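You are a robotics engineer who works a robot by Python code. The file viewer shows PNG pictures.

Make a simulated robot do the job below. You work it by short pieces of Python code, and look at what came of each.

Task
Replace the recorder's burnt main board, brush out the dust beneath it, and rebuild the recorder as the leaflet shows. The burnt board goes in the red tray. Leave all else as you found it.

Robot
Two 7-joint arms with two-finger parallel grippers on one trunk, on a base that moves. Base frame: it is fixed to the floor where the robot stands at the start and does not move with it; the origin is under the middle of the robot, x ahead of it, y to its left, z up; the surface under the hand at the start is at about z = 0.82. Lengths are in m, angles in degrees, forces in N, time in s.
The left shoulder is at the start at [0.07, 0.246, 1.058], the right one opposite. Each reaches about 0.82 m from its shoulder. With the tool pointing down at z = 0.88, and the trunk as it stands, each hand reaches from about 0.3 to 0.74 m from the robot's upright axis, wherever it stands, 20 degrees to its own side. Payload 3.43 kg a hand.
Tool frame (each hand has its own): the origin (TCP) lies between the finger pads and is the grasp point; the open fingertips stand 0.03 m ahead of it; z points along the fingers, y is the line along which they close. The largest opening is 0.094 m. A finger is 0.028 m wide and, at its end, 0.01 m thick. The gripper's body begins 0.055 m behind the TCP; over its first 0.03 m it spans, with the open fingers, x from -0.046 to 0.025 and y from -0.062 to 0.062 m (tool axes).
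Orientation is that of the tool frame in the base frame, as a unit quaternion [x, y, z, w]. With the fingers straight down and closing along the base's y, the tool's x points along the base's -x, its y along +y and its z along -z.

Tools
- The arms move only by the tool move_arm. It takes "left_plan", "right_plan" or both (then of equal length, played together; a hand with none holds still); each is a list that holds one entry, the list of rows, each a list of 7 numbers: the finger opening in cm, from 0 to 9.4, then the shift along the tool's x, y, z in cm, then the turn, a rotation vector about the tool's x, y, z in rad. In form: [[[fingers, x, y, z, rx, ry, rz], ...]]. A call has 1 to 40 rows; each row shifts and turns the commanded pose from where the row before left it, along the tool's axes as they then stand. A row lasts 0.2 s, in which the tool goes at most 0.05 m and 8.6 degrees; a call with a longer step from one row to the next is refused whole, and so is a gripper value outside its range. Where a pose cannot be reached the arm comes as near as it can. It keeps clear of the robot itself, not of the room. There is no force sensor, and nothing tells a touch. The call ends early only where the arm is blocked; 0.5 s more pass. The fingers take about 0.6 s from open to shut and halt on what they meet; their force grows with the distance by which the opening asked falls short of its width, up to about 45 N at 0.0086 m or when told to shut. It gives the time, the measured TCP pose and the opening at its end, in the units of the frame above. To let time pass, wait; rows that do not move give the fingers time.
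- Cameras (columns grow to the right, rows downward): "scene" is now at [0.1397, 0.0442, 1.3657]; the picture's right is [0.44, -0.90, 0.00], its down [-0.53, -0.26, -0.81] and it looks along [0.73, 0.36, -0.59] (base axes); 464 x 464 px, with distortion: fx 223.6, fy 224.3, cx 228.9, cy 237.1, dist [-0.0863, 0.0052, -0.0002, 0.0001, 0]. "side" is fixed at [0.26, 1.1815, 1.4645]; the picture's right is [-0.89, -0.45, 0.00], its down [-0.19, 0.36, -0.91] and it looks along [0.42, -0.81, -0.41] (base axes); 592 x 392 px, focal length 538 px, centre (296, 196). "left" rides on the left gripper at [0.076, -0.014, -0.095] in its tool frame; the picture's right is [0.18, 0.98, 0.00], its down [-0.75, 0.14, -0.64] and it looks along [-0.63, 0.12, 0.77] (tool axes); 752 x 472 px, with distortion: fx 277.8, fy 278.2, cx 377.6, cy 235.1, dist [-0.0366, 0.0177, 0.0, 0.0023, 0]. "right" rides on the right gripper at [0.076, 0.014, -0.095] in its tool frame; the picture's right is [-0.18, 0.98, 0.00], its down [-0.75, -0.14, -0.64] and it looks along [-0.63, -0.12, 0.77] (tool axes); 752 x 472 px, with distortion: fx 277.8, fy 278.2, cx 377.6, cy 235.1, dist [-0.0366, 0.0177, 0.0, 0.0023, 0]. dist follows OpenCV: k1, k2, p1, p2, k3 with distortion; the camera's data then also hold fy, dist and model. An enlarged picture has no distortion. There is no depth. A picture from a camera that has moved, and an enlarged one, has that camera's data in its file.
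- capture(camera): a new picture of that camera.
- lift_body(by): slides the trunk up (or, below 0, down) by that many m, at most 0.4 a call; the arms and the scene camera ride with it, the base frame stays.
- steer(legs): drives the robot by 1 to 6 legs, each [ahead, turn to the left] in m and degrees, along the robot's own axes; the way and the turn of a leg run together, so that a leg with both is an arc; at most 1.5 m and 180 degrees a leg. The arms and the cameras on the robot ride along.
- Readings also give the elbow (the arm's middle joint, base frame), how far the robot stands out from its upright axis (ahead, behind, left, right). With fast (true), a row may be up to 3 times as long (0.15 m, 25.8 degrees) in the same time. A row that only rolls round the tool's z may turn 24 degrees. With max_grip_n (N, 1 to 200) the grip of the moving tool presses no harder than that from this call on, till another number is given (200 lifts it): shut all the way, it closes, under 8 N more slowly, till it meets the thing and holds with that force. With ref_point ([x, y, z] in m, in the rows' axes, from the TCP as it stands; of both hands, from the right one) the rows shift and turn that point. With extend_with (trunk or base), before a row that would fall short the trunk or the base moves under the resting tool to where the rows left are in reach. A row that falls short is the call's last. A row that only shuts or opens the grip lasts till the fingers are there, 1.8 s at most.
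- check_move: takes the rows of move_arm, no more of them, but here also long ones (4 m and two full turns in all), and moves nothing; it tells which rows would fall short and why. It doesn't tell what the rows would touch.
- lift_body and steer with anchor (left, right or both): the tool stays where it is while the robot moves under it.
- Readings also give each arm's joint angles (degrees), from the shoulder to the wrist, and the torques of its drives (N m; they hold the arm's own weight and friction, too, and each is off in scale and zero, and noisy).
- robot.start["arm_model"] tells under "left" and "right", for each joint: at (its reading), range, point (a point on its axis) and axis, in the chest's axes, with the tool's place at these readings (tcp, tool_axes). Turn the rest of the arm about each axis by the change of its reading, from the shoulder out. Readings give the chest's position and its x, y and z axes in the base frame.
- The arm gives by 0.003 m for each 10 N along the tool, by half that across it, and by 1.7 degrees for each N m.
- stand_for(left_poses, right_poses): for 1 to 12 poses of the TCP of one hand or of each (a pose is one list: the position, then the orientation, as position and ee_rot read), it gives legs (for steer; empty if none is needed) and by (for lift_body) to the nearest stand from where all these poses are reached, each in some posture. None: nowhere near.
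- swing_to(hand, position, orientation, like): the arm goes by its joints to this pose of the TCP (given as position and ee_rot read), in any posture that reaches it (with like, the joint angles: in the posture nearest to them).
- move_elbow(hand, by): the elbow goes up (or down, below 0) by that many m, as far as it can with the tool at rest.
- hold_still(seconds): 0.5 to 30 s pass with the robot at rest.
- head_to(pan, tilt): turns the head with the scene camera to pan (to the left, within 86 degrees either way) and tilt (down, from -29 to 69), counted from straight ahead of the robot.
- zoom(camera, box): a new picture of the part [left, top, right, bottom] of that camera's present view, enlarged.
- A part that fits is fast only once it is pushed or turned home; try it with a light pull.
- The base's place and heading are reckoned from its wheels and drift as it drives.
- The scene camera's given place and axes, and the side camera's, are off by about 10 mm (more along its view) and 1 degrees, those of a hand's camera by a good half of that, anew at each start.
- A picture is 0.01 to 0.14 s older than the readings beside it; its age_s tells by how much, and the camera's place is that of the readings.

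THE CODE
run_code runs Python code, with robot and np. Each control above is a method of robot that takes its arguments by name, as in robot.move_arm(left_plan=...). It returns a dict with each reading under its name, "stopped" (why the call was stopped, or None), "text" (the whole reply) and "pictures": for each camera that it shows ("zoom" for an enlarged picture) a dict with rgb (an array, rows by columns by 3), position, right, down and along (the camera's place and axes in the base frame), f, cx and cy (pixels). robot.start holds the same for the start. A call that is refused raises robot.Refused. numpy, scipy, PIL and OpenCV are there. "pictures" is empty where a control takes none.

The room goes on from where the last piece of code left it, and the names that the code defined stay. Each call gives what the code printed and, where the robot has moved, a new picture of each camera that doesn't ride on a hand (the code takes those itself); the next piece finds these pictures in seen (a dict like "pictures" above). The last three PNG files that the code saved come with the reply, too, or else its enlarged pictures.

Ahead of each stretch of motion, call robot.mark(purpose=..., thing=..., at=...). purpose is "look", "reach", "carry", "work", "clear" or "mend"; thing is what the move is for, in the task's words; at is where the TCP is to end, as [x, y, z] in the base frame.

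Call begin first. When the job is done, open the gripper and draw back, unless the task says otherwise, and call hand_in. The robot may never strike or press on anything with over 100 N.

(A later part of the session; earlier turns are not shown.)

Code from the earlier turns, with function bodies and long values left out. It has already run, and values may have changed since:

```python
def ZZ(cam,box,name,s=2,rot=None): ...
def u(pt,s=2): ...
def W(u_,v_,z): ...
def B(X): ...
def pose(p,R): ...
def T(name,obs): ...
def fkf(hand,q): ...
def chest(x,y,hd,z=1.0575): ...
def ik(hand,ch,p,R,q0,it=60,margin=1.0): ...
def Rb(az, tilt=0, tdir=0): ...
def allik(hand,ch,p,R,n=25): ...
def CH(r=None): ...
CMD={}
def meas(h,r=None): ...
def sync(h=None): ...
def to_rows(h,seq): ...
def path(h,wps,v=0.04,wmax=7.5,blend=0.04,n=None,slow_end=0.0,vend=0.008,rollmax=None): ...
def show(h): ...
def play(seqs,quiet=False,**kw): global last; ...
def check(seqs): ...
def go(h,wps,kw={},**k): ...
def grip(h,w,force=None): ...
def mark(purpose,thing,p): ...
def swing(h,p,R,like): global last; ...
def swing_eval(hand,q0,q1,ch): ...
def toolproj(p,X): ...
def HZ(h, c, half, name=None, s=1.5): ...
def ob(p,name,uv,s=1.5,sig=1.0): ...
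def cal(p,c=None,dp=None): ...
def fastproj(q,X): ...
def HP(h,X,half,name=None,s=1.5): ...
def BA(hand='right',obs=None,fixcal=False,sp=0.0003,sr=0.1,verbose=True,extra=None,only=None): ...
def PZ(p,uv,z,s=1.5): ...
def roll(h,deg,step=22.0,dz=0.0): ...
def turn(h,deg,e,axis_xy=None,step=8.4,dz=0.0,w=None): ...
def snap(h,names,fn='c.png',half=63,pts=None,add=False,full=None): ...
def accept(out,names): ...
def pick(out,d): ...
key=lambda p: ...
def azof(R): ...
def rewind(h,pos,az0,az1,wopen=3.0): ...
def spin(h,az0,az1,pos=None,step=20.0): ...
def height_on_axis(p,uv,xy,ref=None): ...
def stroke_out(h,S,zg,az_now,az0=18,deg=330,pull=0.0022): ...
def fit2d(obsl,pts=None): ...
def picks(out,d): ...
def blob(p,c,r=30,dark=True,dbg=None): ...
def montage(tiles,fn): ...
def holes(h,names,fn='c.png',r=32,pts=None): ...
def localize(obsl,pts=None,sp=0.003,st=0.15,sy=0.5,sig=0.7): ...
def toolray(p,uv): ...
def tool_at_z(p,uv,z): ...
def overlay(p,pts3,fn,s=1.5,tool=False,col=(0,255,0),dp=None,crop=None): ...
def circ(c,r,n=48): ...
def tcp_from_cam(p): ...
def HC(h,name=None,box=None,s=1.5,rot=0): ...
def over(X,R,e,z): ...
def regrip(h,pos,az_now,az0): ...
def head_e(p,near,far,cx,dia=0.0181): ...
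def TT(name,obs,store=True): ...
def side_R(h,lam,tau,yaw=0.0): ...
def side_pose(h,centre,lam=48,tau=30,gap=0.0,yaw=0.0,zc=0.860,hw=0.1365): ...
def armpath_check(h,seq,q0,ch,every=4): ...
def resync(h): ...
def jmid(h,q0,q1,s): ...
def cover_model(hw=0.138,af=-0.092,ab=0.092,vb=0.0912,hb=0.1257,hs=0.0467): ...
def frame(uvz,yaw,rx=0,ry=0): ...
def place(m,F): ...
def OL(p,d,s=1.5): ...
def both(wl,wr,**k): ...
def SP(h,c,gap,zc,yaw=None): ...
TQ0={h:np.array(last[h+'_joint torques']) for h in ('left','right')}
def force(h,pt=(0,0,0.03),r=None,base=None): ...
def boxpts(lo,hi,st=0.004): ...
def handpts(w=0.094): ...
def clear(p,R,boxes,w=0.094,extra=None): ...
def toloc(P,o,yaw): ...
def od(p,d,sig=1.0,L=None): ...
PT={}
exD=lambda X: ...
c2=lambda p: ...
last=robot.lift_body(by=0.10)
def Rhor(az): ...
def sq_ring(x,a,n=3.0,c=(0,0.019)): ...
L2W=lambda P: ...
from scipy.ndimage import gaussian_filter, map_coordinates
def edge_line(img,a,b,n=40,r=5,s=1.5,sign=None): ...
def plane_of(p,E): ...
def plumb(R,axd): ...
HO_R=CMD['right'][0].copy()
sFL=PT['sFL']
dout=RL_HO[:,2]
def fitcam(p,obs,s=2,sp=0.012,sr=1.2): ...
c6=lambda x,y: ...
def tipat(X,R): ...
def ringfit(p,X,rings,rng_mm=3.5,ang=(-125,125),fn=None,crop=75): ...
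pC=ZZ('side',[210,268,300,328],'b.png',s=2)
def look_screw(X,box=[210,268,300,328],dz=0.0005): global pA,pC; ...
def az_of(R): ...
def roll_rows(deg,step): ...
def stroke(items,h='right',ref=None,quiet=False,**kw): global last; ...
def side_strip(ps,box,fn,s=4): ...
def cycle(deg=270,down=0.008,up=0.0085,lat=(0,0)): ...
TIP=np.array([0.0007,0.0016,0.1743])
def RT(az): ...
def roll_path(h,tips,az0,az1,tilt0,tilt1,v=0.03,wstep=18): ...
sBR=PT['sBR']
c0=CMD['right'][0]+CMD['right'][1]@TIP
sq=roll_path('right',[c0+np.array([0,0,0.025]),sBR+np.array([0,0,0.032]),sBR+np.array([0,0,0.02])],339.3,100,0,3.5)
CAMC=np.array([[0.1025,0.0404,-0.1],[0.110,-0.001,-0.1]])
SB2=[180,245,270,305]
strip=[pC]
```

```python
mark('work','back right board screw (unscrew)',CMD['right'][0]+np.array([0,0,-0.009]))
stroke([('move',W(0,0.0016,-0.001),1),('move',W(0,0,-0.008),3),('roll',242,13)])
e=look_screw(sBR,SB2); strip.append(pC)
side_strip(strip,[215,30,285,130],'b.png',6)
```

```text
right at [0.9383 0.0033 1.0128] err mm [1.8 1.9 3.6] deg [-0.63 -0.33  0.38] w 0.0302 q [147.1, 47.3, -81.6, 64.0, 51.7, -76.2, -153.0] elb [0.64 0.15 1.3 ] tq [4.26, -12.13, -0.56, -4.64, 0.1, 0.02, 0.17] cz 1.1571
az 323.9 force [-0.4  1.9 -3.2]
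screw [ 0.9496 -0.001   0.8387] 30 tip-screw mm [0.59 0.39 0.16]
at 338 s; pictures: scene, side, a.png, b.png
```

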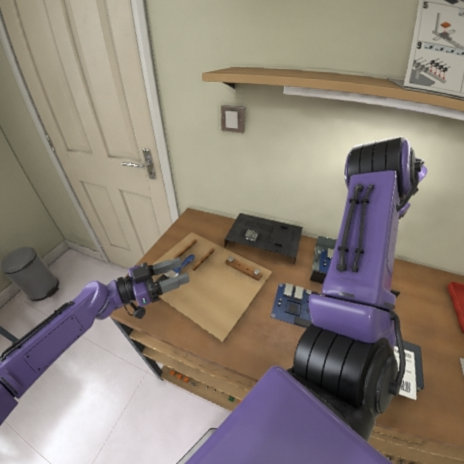

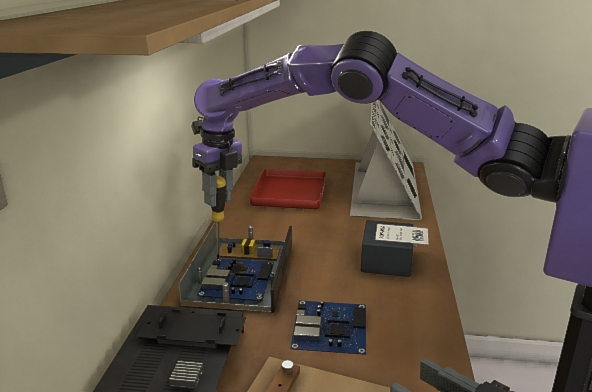

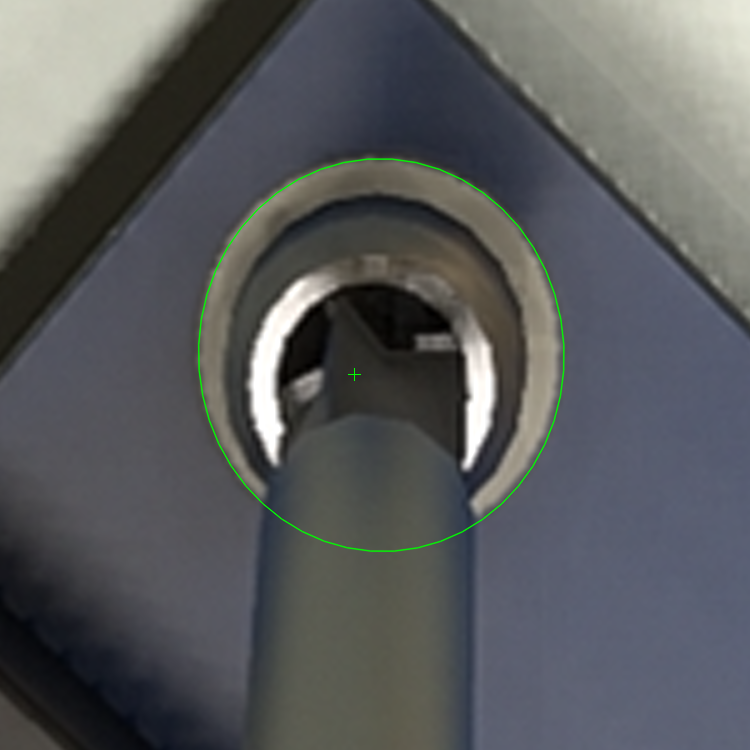

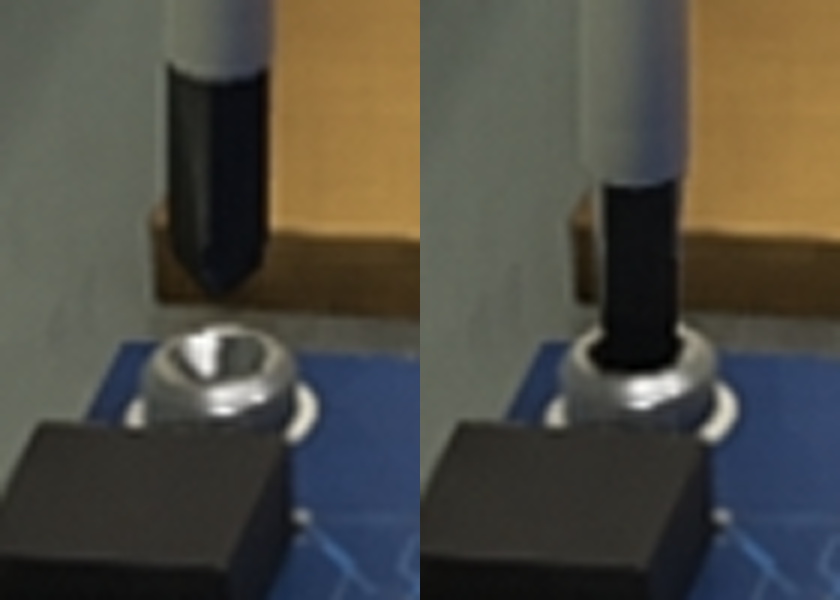

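```python
stroke([('move',[0,0,0.0095],2),('roll',-270,22)])
e=look_screw(sBR,SB2); strip.append(pC)
side_strip(strip[-3:],[215,30,285,130],'b.png',5)
```

```text
right at [0.9381 0.0007 1.0181] err mm [ 3.7  0.7 -0.5] deg [-0.15 -0.01  0.49] w 0.0302 q [128.5, 46.0, -88.2, 63.6, 79.9, -87.8, 111.9] elb [0.65 0.19 1.27] tq [4.97, -10.68, -5.14, -5.19, -0.23, 0.29, 0.21] cz 1.1571
az 54.1 force [ 0.1 -0.6 -2.3]
screw [ 0.9499 -0.0011  0.8387] 28 tip-screw mm [1.12 0.85 6.08]
at 341 s; pictures: scene, side, a.png, b.png
```

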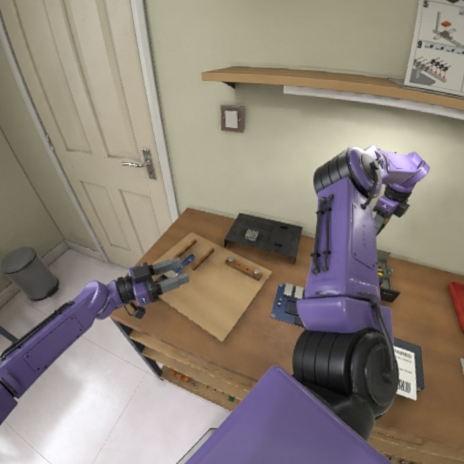

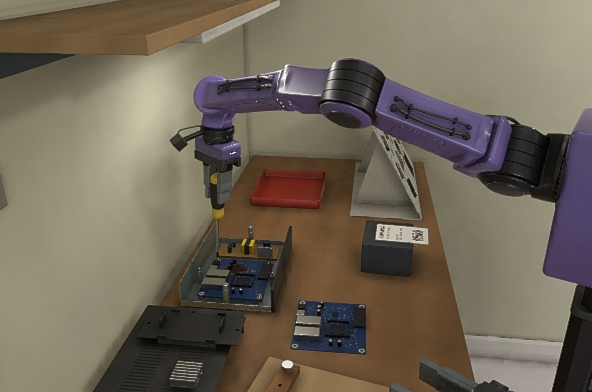

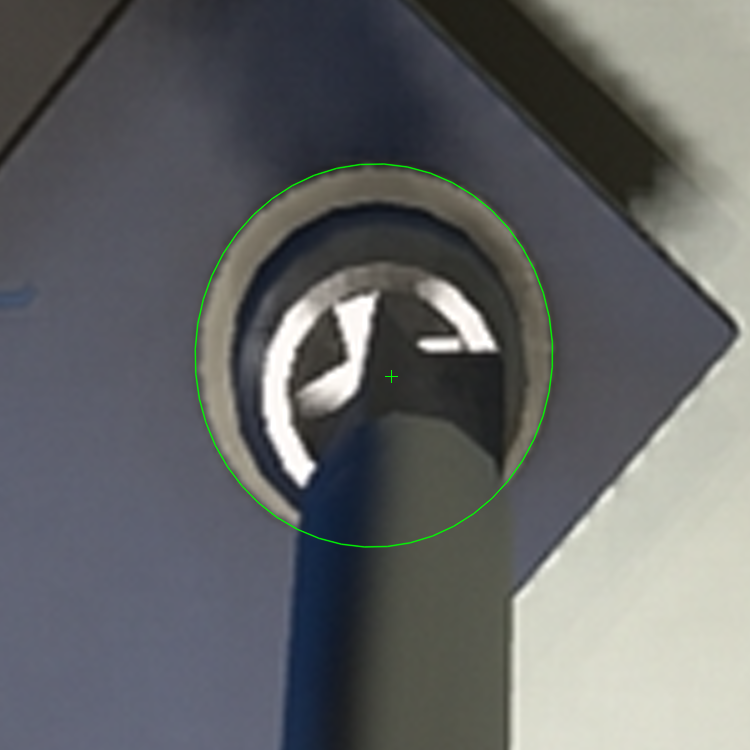

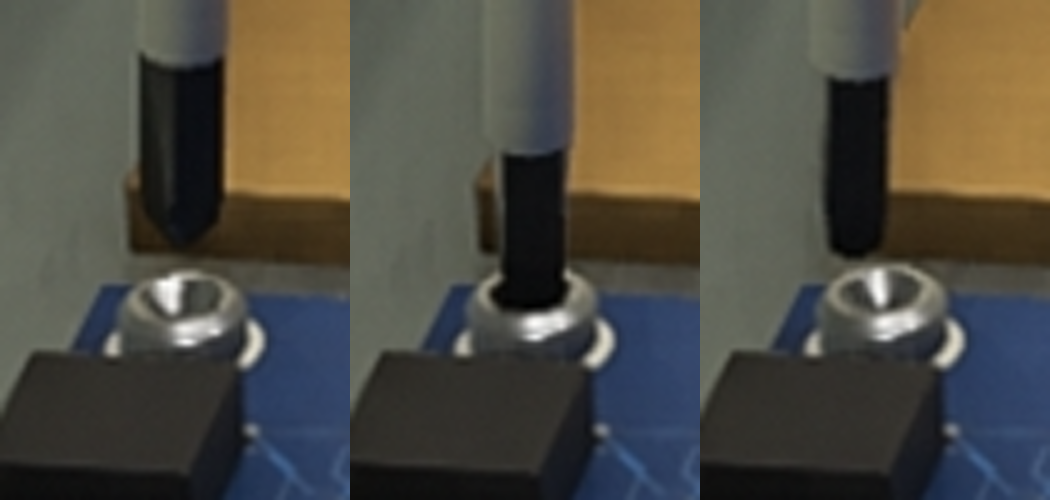

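```python
stroke([('move',W(-0.0014,-0.0008,-0.001),1),('move',W(0,0,-0.0072),2),('roll',270,16),('move',[0,0,0.009],2),('roll',-270,22)])
e=look_screw(sBR,SB2); strip.append(pC)
side_strip(strip[-3:],[215,30,285,130],'b.png',5)
```

```text
right at [ 0.9345 -0.0009  1.0178] err mm [ 1.5 -0.1 -1.6] deg [ 0.05 -0.31  0.75] w 0.0302 q [128.9, 45.7, -88.3, 64.8, 80.0, -87.1, 110.5] elb [0.65 0.19 1.27] tq [5.33, -11.32, -5.21, -4.76, -0.18, 0.33, 0.21] cz 1.1582
az 54.1 force [ 0.2 -0.5 -2.1]
screw [ 0.95   -0.0005  0.8387] 28 tip-screw mm [-1.15  0.32  6.48]
at 349 s; pictures: scene, side, a.png, b.png
```

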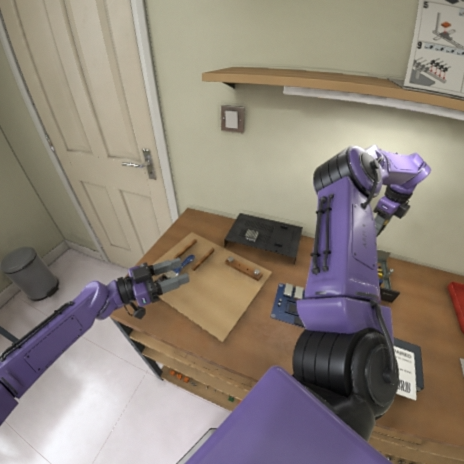

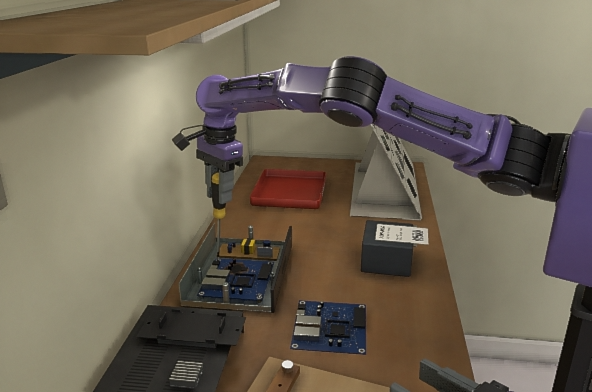

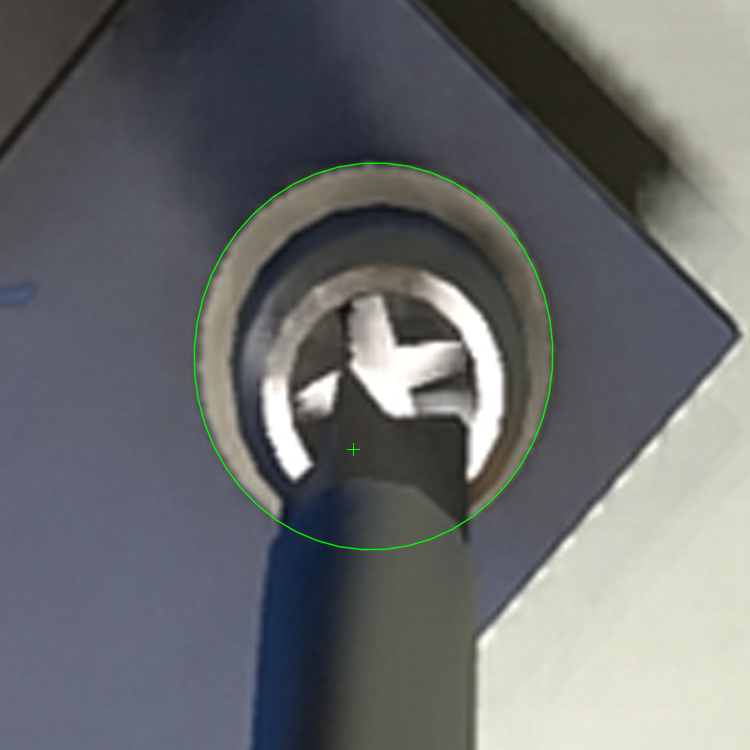

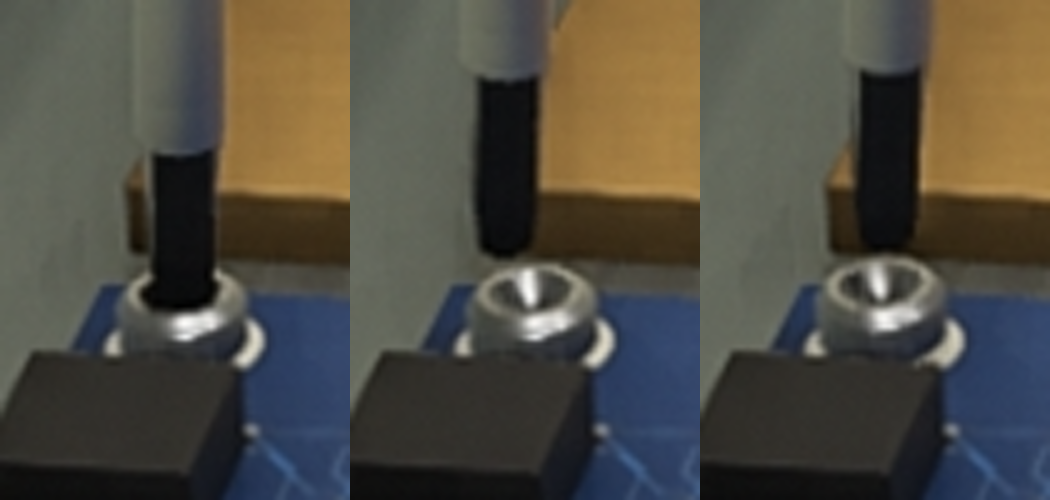

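```python
for k in range(2):
    stroke([('move',W(0.0003 if k==0 else 0,0,-0.001),1),('move',W(0,0,-0.0072),2),('roll',270,16),('move',[0,0,0.0088],2),('roll',-270,22)])
    e=look_screw(sBR,SB2); strip.append(pC)
    if np.linalg.norm(e[:2]-np.array([-0.0007,0.0]))>0.0014: print('aim off'); break
side_strip(strip[-3:],[215,30,285,130],'b.png',5); print(k)
```

```text
right at [0.9352 0.001  1.0187] err mm [ 1.9  1.8 -1.3] deg [-0.12 -0.12  0.65] w 0.0302 q [128.6, 45.6, -88.3, 64.7, 80.1, -87.3, 110.9] elb [0.65 0.19 1.27] tq [4.96, -11.73, -4.8, -4.46, -0.2, 0.32, 0.15] cz 1.1583
az 54.1 force [ 0.2 -0.4 -2.7]
screw [ 0.9489 -0.0006  0.8387] 27 tip-screw mm [-1.01  0.33  6.2 ]
right at [ 0.9352 -0.0013  1.0195] err mm [ 1.9 -0.5 -1.1] deg [ 0.02 -0.2   0.66] w 0.0302 q [128.6, 45.8, -88.5, 64.4, 80.4, -87.6, 111.0] elb [0.65 0.19 1.27] tq [4.66, -10.4, -4.98, -4.98, -0.21, 0.15, 0.2] cz 1.1585
az 54.1 force [-0.2 -0.3 -2.9]
screw [ 0.9492 -0.0005  0.8387] 27 tip-screw mm [-0.61 -0.08  7.42]
1
at 365 s; pictures: scene, side, a.png, b.png
```

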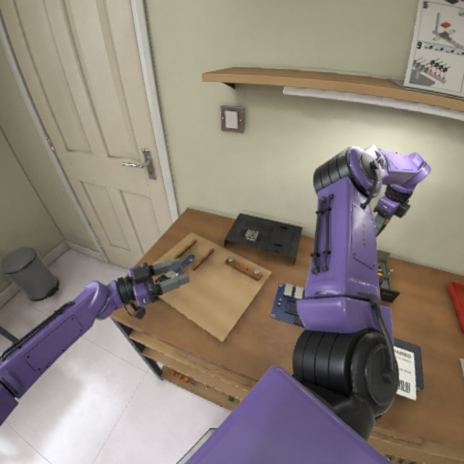

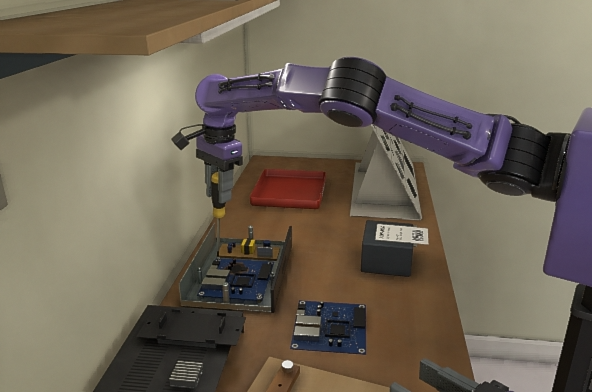

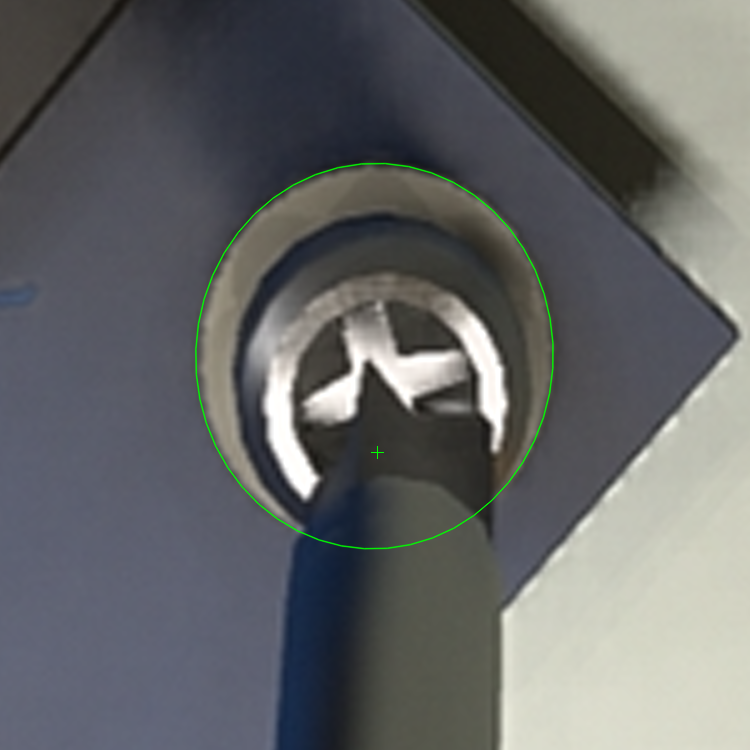

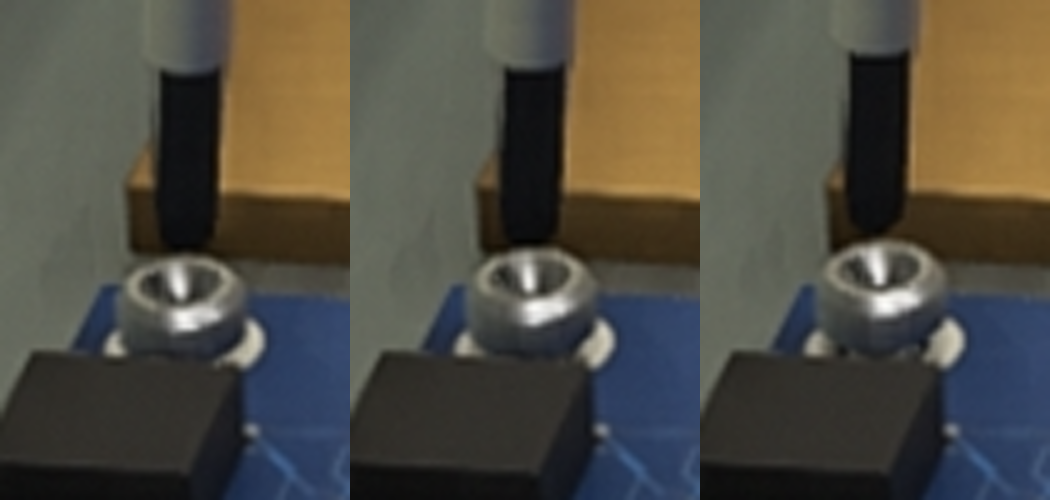

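```python
stroke([('move',W(-0.0002,0,-0.001),1),('move',W(0,0,-0.0072),2),('roll',270,16),('move',[0,0,0.0087],2),('roll',-270,22)])
e=look_screw(sBR,SB2); strip.append(pC)
if np.linalg.norm(e[:2]-np.array([-0.0007,0.0]))<0.0014:
    stroke([('move',W(0,0,-0.001),1),('move',W(0,0,-0.0072),2),('roll',273,16),('move',[0,0,0.009],2)])
    e=look_screw(sBR,SB2); strip.append(pC)
side_strip(strip[-3:],[215,30,285,130],'b.png',5)
```

```text
right at [0.9352 0.0015 1.021 ] err mm [ 2.1  2.3 -0.1] deg [-0.2  -0.27  0.9 ] w 0.0302 q [128.4, 45.2, -89.0, 64.8, 80.9, -88.1, 110.8] elb [0.65 0.19 1.27] tq [5.56, -11.8, -5.61, -4.81, -0.15, 0.33, 0.21] cz 1.156
az 54.1 force [ 0.1 -0.4 -0.9]
screw [ 0.9495 -0.0014  0.8387] 26 tip-screw mm [-1.52  0.6   8.91]
right at [0.9348 0.0006 1.0224] err mm [-0.3  0.1  0.4] deg [ 0.13 -0.04  0.76] w 0.0301 q [145.1, 46.5, -83.9, 64.0, 57.3, -79.5, -157.4] elb [0.64 0.16 1.3 ] tq [5.03, -15.11, -2.7, -6.55, -0.12, 0.3, 0.13] cz 1.1564
az 327.0 force [-0.2  0.7  3.1]
screw [ 0.949  -0.0013  0.8387] 29 tip-screw mm [-2.36  1.2  10.28]
at 378 s; pictures: scene, side, a.png, b.png
```

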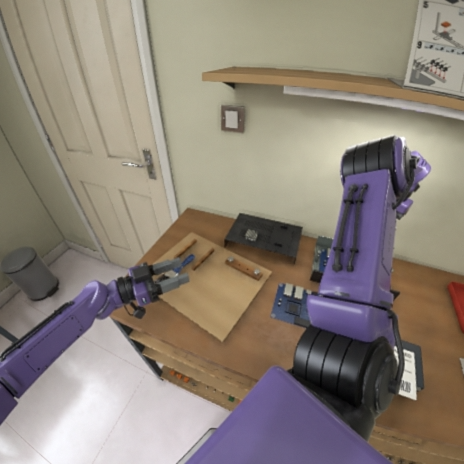

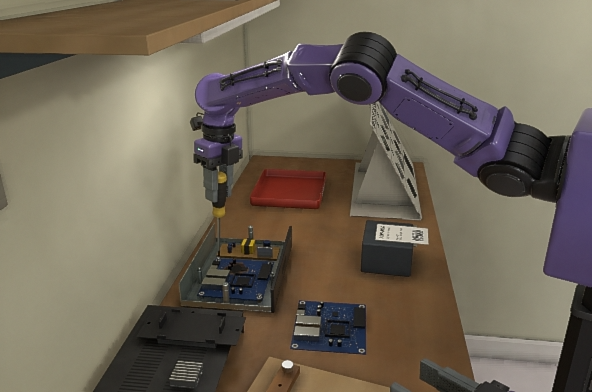

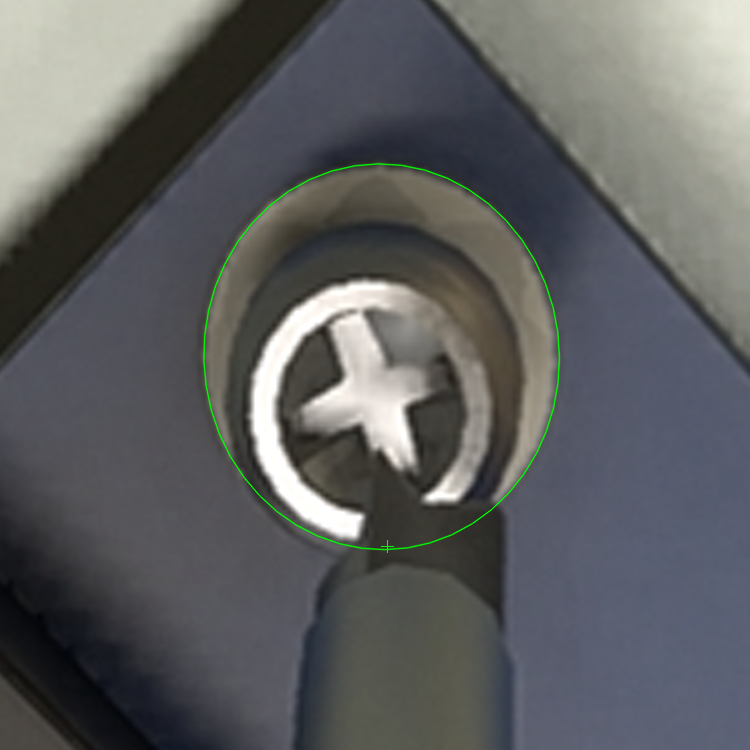

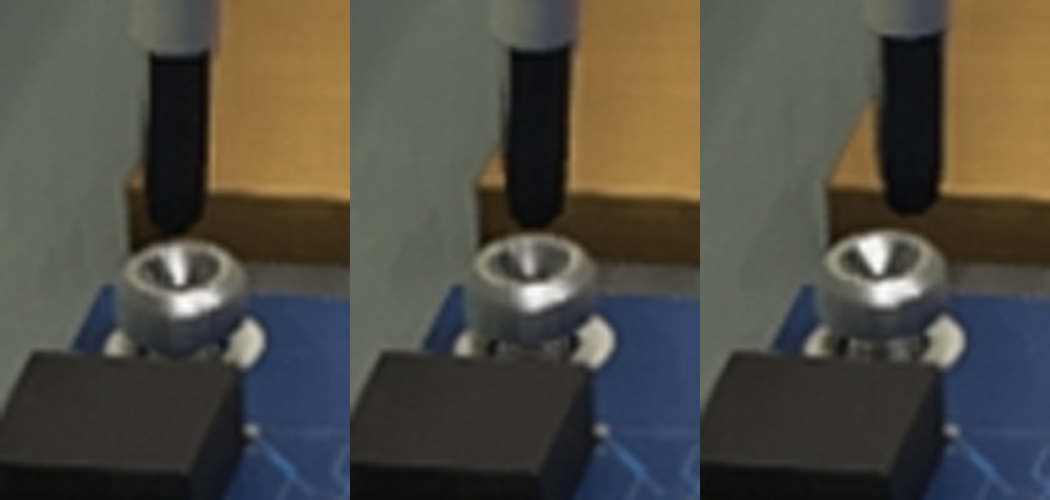

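```python
TIP=np.array([0.0012,0.0018,0.1743])
c0=CMD['right'][0]+CMD['right'][1]@TIP
wps=[(tipat(c0+W(-0.005,0.003,0.045),RT(318)),RT(318),0),(W(0.80,0.19,1.085),Rb(280),0),(W(0.68,0.38,1.08),Rb(245),0),(HO_R+0.06*dout+np.array([0,0,0.003]),Rb(230),0),(HO_R,Rb(230),0)]
sq=path('right',wps,blend=0.03,slow_end=0.02,vend=0.012)
print(len(sq),[B(p+R@TIP).round(3).tolist() for p,R,w in sq[:8]])
t=check({'right':sq}); print(t[:200])
if 'every row' in t:
    mark('carry','screwdriver (back to the left hand)',HO_R)
    play({'right':sq})
    pL5=HZ('left',(565,230),160,'a.png'); pR7=HZ('right',(565,260),170,'b.png')
    tL,RLm=pL5['tcp']; tR,RRm=pR7['tcp']
    print('driver axis in left tool',(RLm.T@(tR+RRm@np.array([0,0.0005,0.057])-tL)).round(4),(RLm.T@RRm[:,2]).round(4))
```

```text
21 [[0.945, -0.001, 0.856], [0.943, 0.0, 0.874], [0.933, 0.012, 0.893], [0.909, 0.043, 0.897], [0.884, 0.075, 0.9], [0.859, 0.108, 0.903], [0.834, 0.141, 0.906], [0.81, 0.174, 0.909]]
right hand would fall short: row 14 (row 14: the arm would meet the robot's body; short by 0.03 m and 5.0 degrees; another posture of the arm reaches the last pose; with extend_with the robot looks fo
at 378 s; pictures: scene, side
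```

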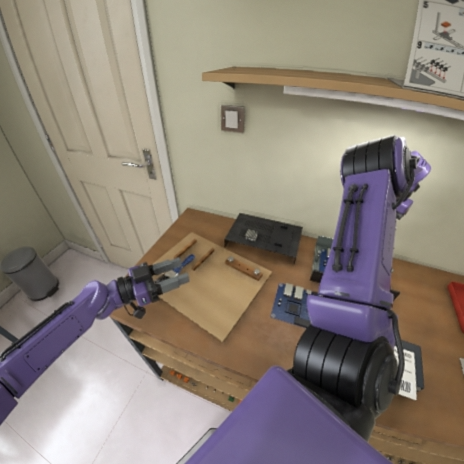

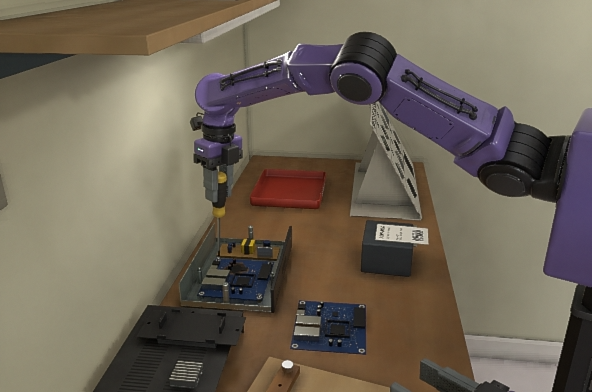

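```python
print(t)
for mid in ([(0.83,0.20,1.085),(0.72,0.40,1.06)],[(0.84,0.22,1.085),(0.74,0.42,1.06)]):
    wps=[(tipat(c0+W(-0.005,0.003,0.045),RT(318)),RT(318),0),(W(*mid[0]),Rb(280),0),(W(*mid[1]),Rb(245),0),(HO_R+0.06*dout+np.array([0,0,0.002]),Rb(230),0),(HO_R,Rb(230),0)]
    sq=path('right',wps,blend=0.04,slow_end=0.02,vend=0.012,v=0.035)
    t=check({'right':sq}); print(len(sq),t[:300])
    if 'every row' in t: break
print([B(p+R@TIP).round(3).tolist() for p,R,w in sq])
```

```text
right hand would fall short: row 14 (row 14: the arm would meet the robot's body; short by 0.03 m and 5.0 degrees; another posture of the arm reaches the last pose; with extend_with the robot looks for a place from which the rows are in reach)
24 every row is in reach
[[0.945, -0.001, 0.856], [0.943, 0.0, 0.874], [0.935, 0.012, 0.892], [0.918, 0.04, 0.897], [0.901, 0.07, 0.899], [0.884, 0.1, 0.902], [0.867, 0.13, 0.905], [0.85, 0.16, 0.907], [0.833, 0.19, 0.909], [0.816, 0.22, 0.908], [0.8, 0.25, 0.904], [0.784, 0.279, 0.901], [0.768, 0.309, 0.897], [0.751, 0.338, 0.893], [0.735, 0.368, 0.89], [0.716, 0.394, 0.886], [0.692, 0.416, 0.883], [0.663, 0.435, 0.88], [0.635, 0.453, 0.878], [0.607, 0.471, 0.875], [0.586, 0.488, 0.874], [0.573, 0.499, 0.873], [0.564, 0.506, 0.873], [0.559, 0.511, 0.873]]
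at 378 s; pictures: scene, side
```

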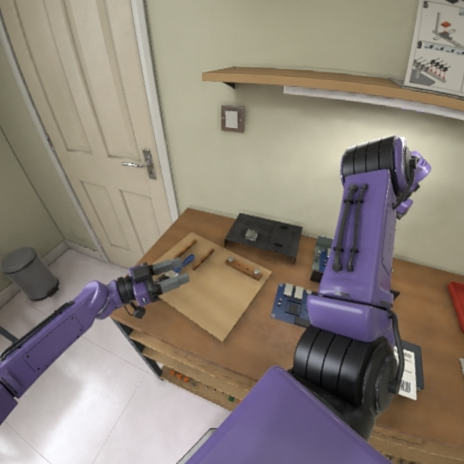

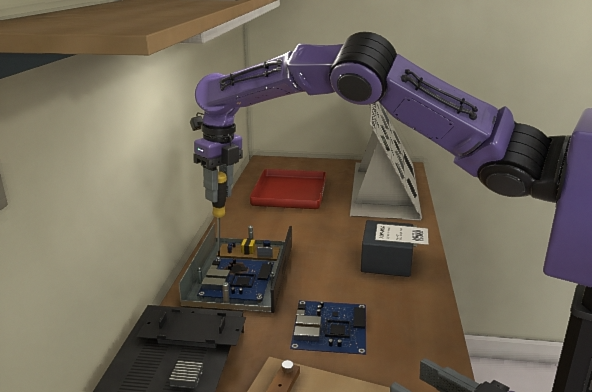

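```python
mark('carry','screwdriver (back to the left hand)',HO_R)
play({'right':sq})
pL5=HZ('left',(565,230),160,'a.png'); pR7=HZ('right',(565,260),170,'b.png')
tL,RLm=pL5['tcp']; tR,RRm=pR7['tcp']
print('driver axis in left tool',(RLm.T@(tR+RRm@np.array([0,0.0005,0.057])-tL)).round(4),(RLm.T@RRm[:,2]).round(4))
```

```text
right at [0.5576 0.5079 1.0442] err mm [-3.2 -2.7 -2.8] deg [-0.16 -0.28  0.74] w 0.0303 q [161.4, -13.4, -9.1, 112.2, 35.8, -61.4, 15.0] elb [0.38 0.29 1.42] tq [11.93, 2.13, -1.69, -6.48, -0.31, 0.21, 0.25] cz 1.1568
driver axis in left tool [ 0.0033 -0.0042  0.0211] [0.9983 0.0114 0.0577]
at 384 s; pictures: scene, side, a.png, b.png
```

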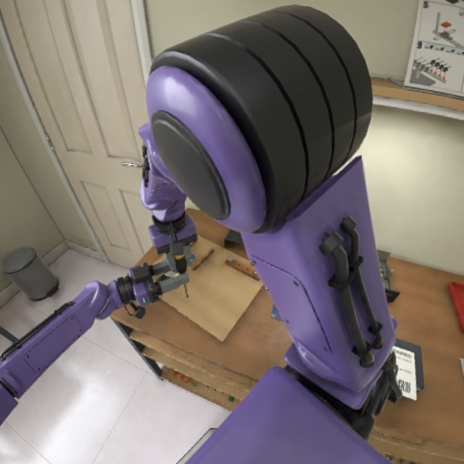

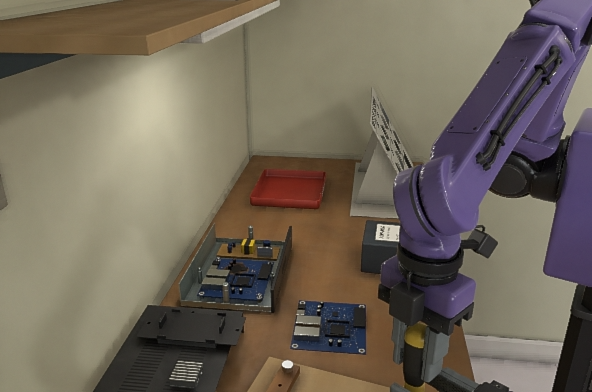

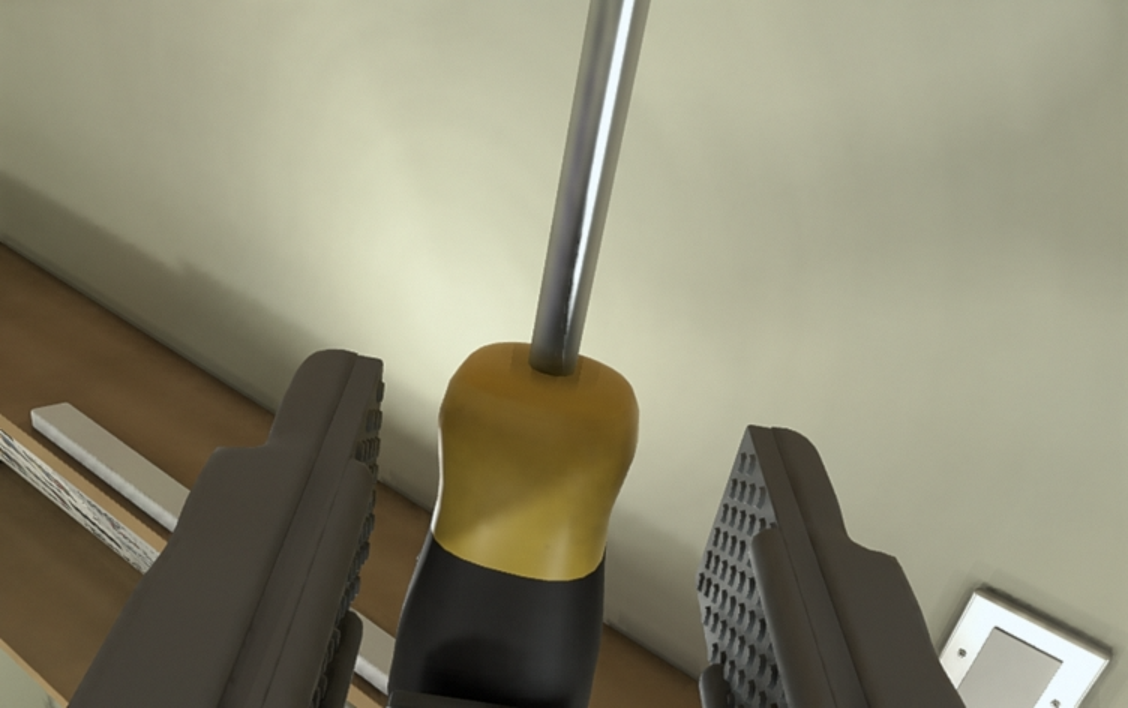

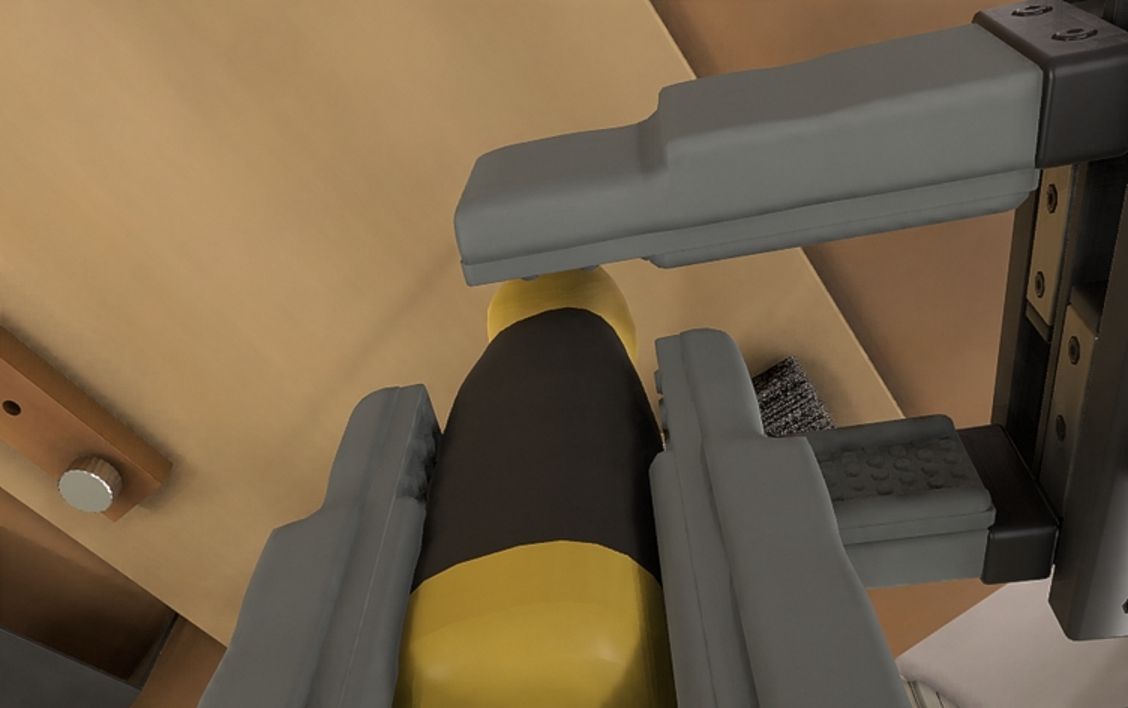

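```python
def shaft_fit(p,l0,l1,r0,r1,root):
    img=gaussian_filter(p['rgb'].astype(float),(0.8,0.8,0))
    E1=edge_line(img,l0,l1,r=3); E2=edge_line(img,r0,r1,r=3)
    n1,s1=plane_of(p,E1); n2,s2=plane_of(p,E2)
    d=np.cross(n1,n2); d/=np.linalg.norm(d); d*=np.sign(d[0])
    o=toolray(p,E1[0])[0]; mid=toolray(p,(E1[20]+E2[20])/2)[1]; n1*=np.sign(n1@mid); n2*=np.sign(n2@mid)
    A0=np.linalg.solve(np.array([n1,n2,[1,0,0]]),[0.003+n1@o,0.003+n2@o,0.0])
    o,dd=toolray(p,u(root,1.5)); s=np.linalg.lstsq(np.c_[d,-dd],o-A0,rcond=None)[0]
    print('fit',round(s1,2),round(s2,2),'axis at x=0',A0.round(4),'dir',d.round(4),'handle front',round(s[0],4)); return A0,d,s[0]
A0,d,fr=shaft_fit(pL5,(588,10),(535,325),(648,10),(584,325),(554,361))
```

```text
fit 0.03 0.03 axis at x=0 [ 0.     -0.0039  0.0199] dir [0.9995 0.0027 0.0321] handle front 0.0219
at 384 s; pictures: none, as the robot has not moved
```

```python
resync('right')
p,R=CMD['right']; p1=p+RLm@np.array([-0.0016,0.0039,0.001])
mark('carry','screwdriver (back to the left hand)',p1)
pl,Rl=CMD['left']
play({'right':[((p+p1)/2,R,0),(p1,R,0)]})
play({'left':[(pl,Rl,3.8),(pl,Rl,0.0),(pl,Rl,0.0)]},max_grip_n=35)
if 0.025<last['left_width']<0.030:
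    mark('clear','screwdriver (right hand lets go)',p1-0.055*R[:,0])
    grip('right',4.8)
pL6=HZ('left',(565,230),160,'a.png')
```

```text
right at [0.5591 0.5088 1.0461] err mm [-2.1 -1.1  0.3] deg [ 0.04 -0.    0.01] w 0.0303 q [161.3, -10.6, -7.8, 111.2, 32.0, -61.1, 17.7] elb [0.39 0.28 1.42] tq [11.54, 1.72, -0.73, -6.38, -0.21, 0.19, 0.12] cz 1.1585
left at [0.5435 0.525  0.9919] err mm [-0.5  1.5  0.8] deg [-0.02  0.03  0.15] w 0.0275 q [77.2, 1.0, 80.6, 62.6, 16.7, -50.0, -94.1] elb [0.08 0.6  1.09] tq [16.28, -1.62, 7.4, 2.06, 0.72, -0.3, 0.12] cz 1.1585
right at [0.5594 0.5088 1.0458] err mm [-1.8 -1.1 -0. ] deg [0.01 0.11 0.01] w 0.0484 q [161.2, -10.6, -7.9, 111.1, 32.1, -61.3, 17.8] elb [0.39 0.28 1.42] tq [10.91, 1.39, -0.66, -6.24, -0.17, 0.22, 0.1] cz 1.1585
at 387 s; pictures: scene, side, a.png
```

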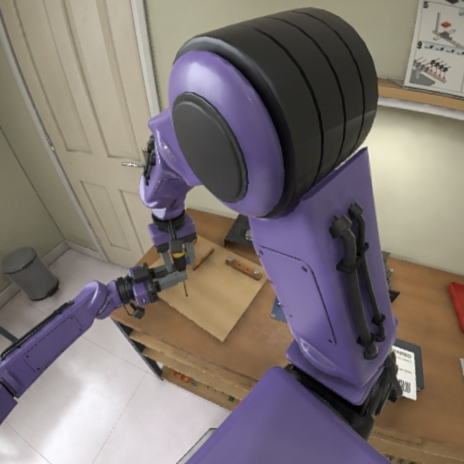

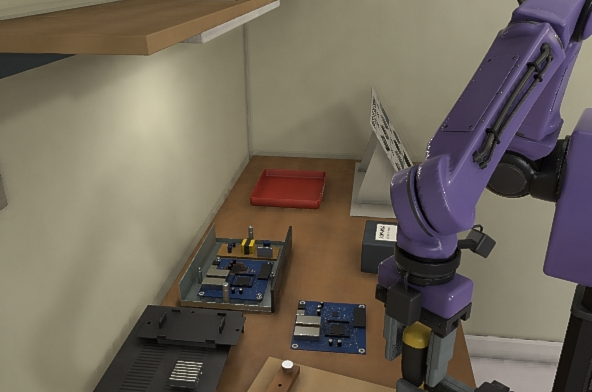

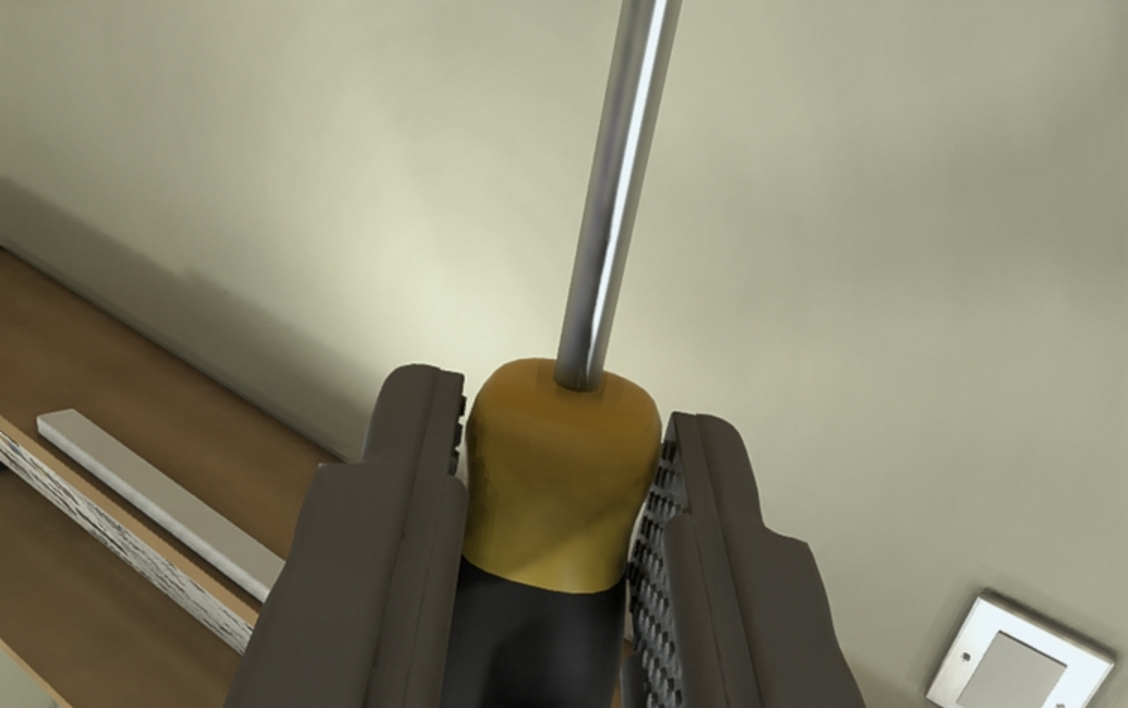

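```python
A0,d,fr=shaft_fit(pL6,(621,10),(559,340),(680,10),(608,340),(579,378)); AX0,AXD=A0,d
p,R=CMD['right']; hov=np.array([*sFL[:2],0.886])
wps=[(p-0.06*R[:,0]+np.array([0,0,0.012]),Rb(228),4.8),(W(0.71,0.46,1.04),Rb(210),3.5),(W(0.80,0.22,0.965),Rb(185),2.0),(hov+np.array([0,0,0.04]),Rb(180),2.0),(hov,Rb(180),2.0)]
sq=path('right',wps,blend=0.025)
t=check({'right':sq}); print(len(sq),t[:200]); print([(R.T@(a-p)).round(3).tolist() for a,_,_ in sq[:6]])
if 'every row' in t:
    mark('reach','front left board screw',np.array([*sFL[:2],0.8675]))
    play({'right':sq})
    pA=HP('right',sFL,63,'a.png'); pB=HC('right','b.png')
```

```text
fit 0.03 0.03 axis at x=0 [ 0.     -0.0003  0.0207] dir [ 0.9994 -0.0038  0.033 ] handle front 0.02
19 every row is in reach
[[-0.008, -0.0, -0.002], [-0.026, -0.0, -0.005], [-0.052, -0.004, -0.01], [-0.059, -0.034, -0.008], [-0.058, -0.072, -0.003], [-0.057, -0.111, 0.002]]
right at [0.8258 0.1311 0.885 ] err mm [-1.4 -0.1 -1. ] deg [ 0.06  0.34 -0.15] w 0.02 q [152.9, 39.5, -60.7, 100.1, 22.6, -40.1, -1.6] elb [0.62 0.17 1.33] tq [5.75, -11.88, 0.18, -4.87, -0.15, 0.21, 0.13] cz 1.1583
at 392 s; pictures: scene, side, a.png, b.png
```

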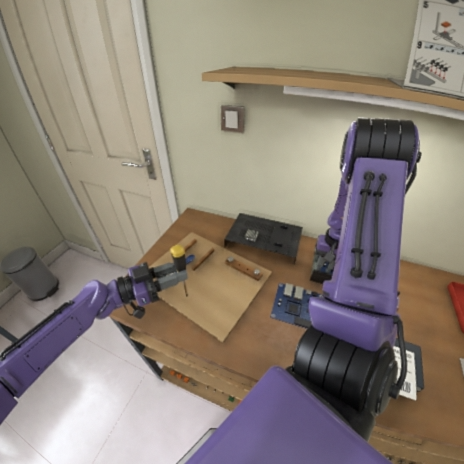

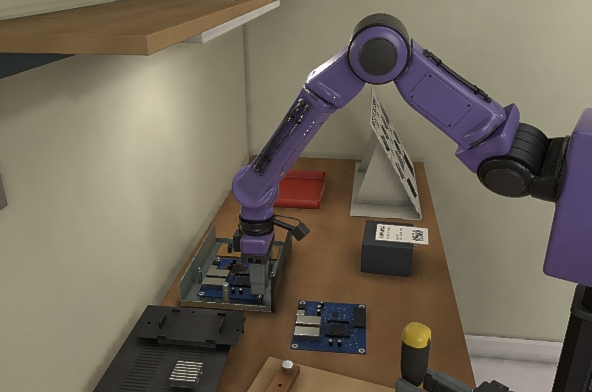

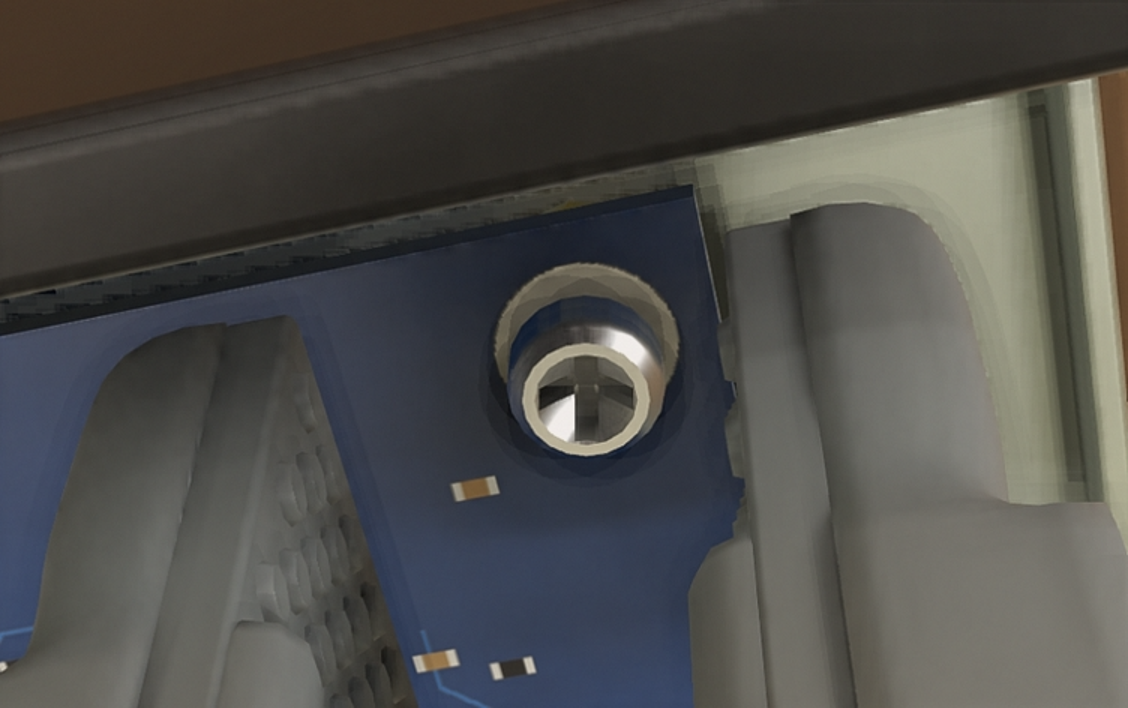

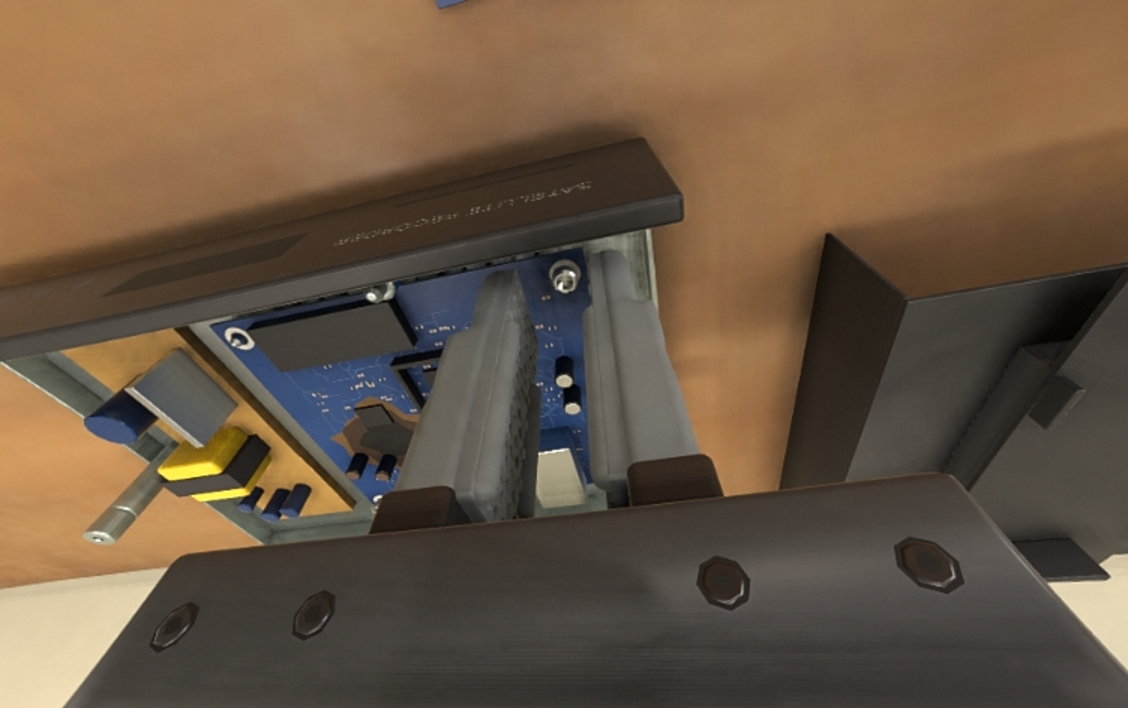

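```python
def ring_in_tool(p,l,r,t=None,b=None,dia=0.011):
    best=None
    for z in np.arange(0.02,0.09,0.0001):
        a=tool_at_z(p,u(l,1.5),z); c=tool_at_z(p,u(r,1.5),z); er=abs(np.linalg.norm(a-c)-dia)
        if best is None or er<best[0]: best=(er,(a+c)/2)
    return best[1]
print('pad',ring_in_tool(pA,(494,343),(680,343)).round(4),'head',ring_in_tool(pA,(522,400),(650,400),dia=0.0072).round(4))
pF=HP('right',PT['rFR'],63,'a.png'); pG=HP('right',PT['postR'],63,'b.png')
t,R=pA['tcp']; print(B(t))
for z in (0.8356,): print(PZ(pA,(587,345),z).round(4))
print(PZ(pA,(586,400),0.8418).round(4))
```

```text
pad [-0.0011  0.0009  0.0496] head [-0.0001  0.001   0.0412]
[0.827  0.1315 0.8854]
[0.828  0.1323 0.8356]
[0.8282 0.1322 0.8418]
at 392 s; pictures: a.png, b.png
```

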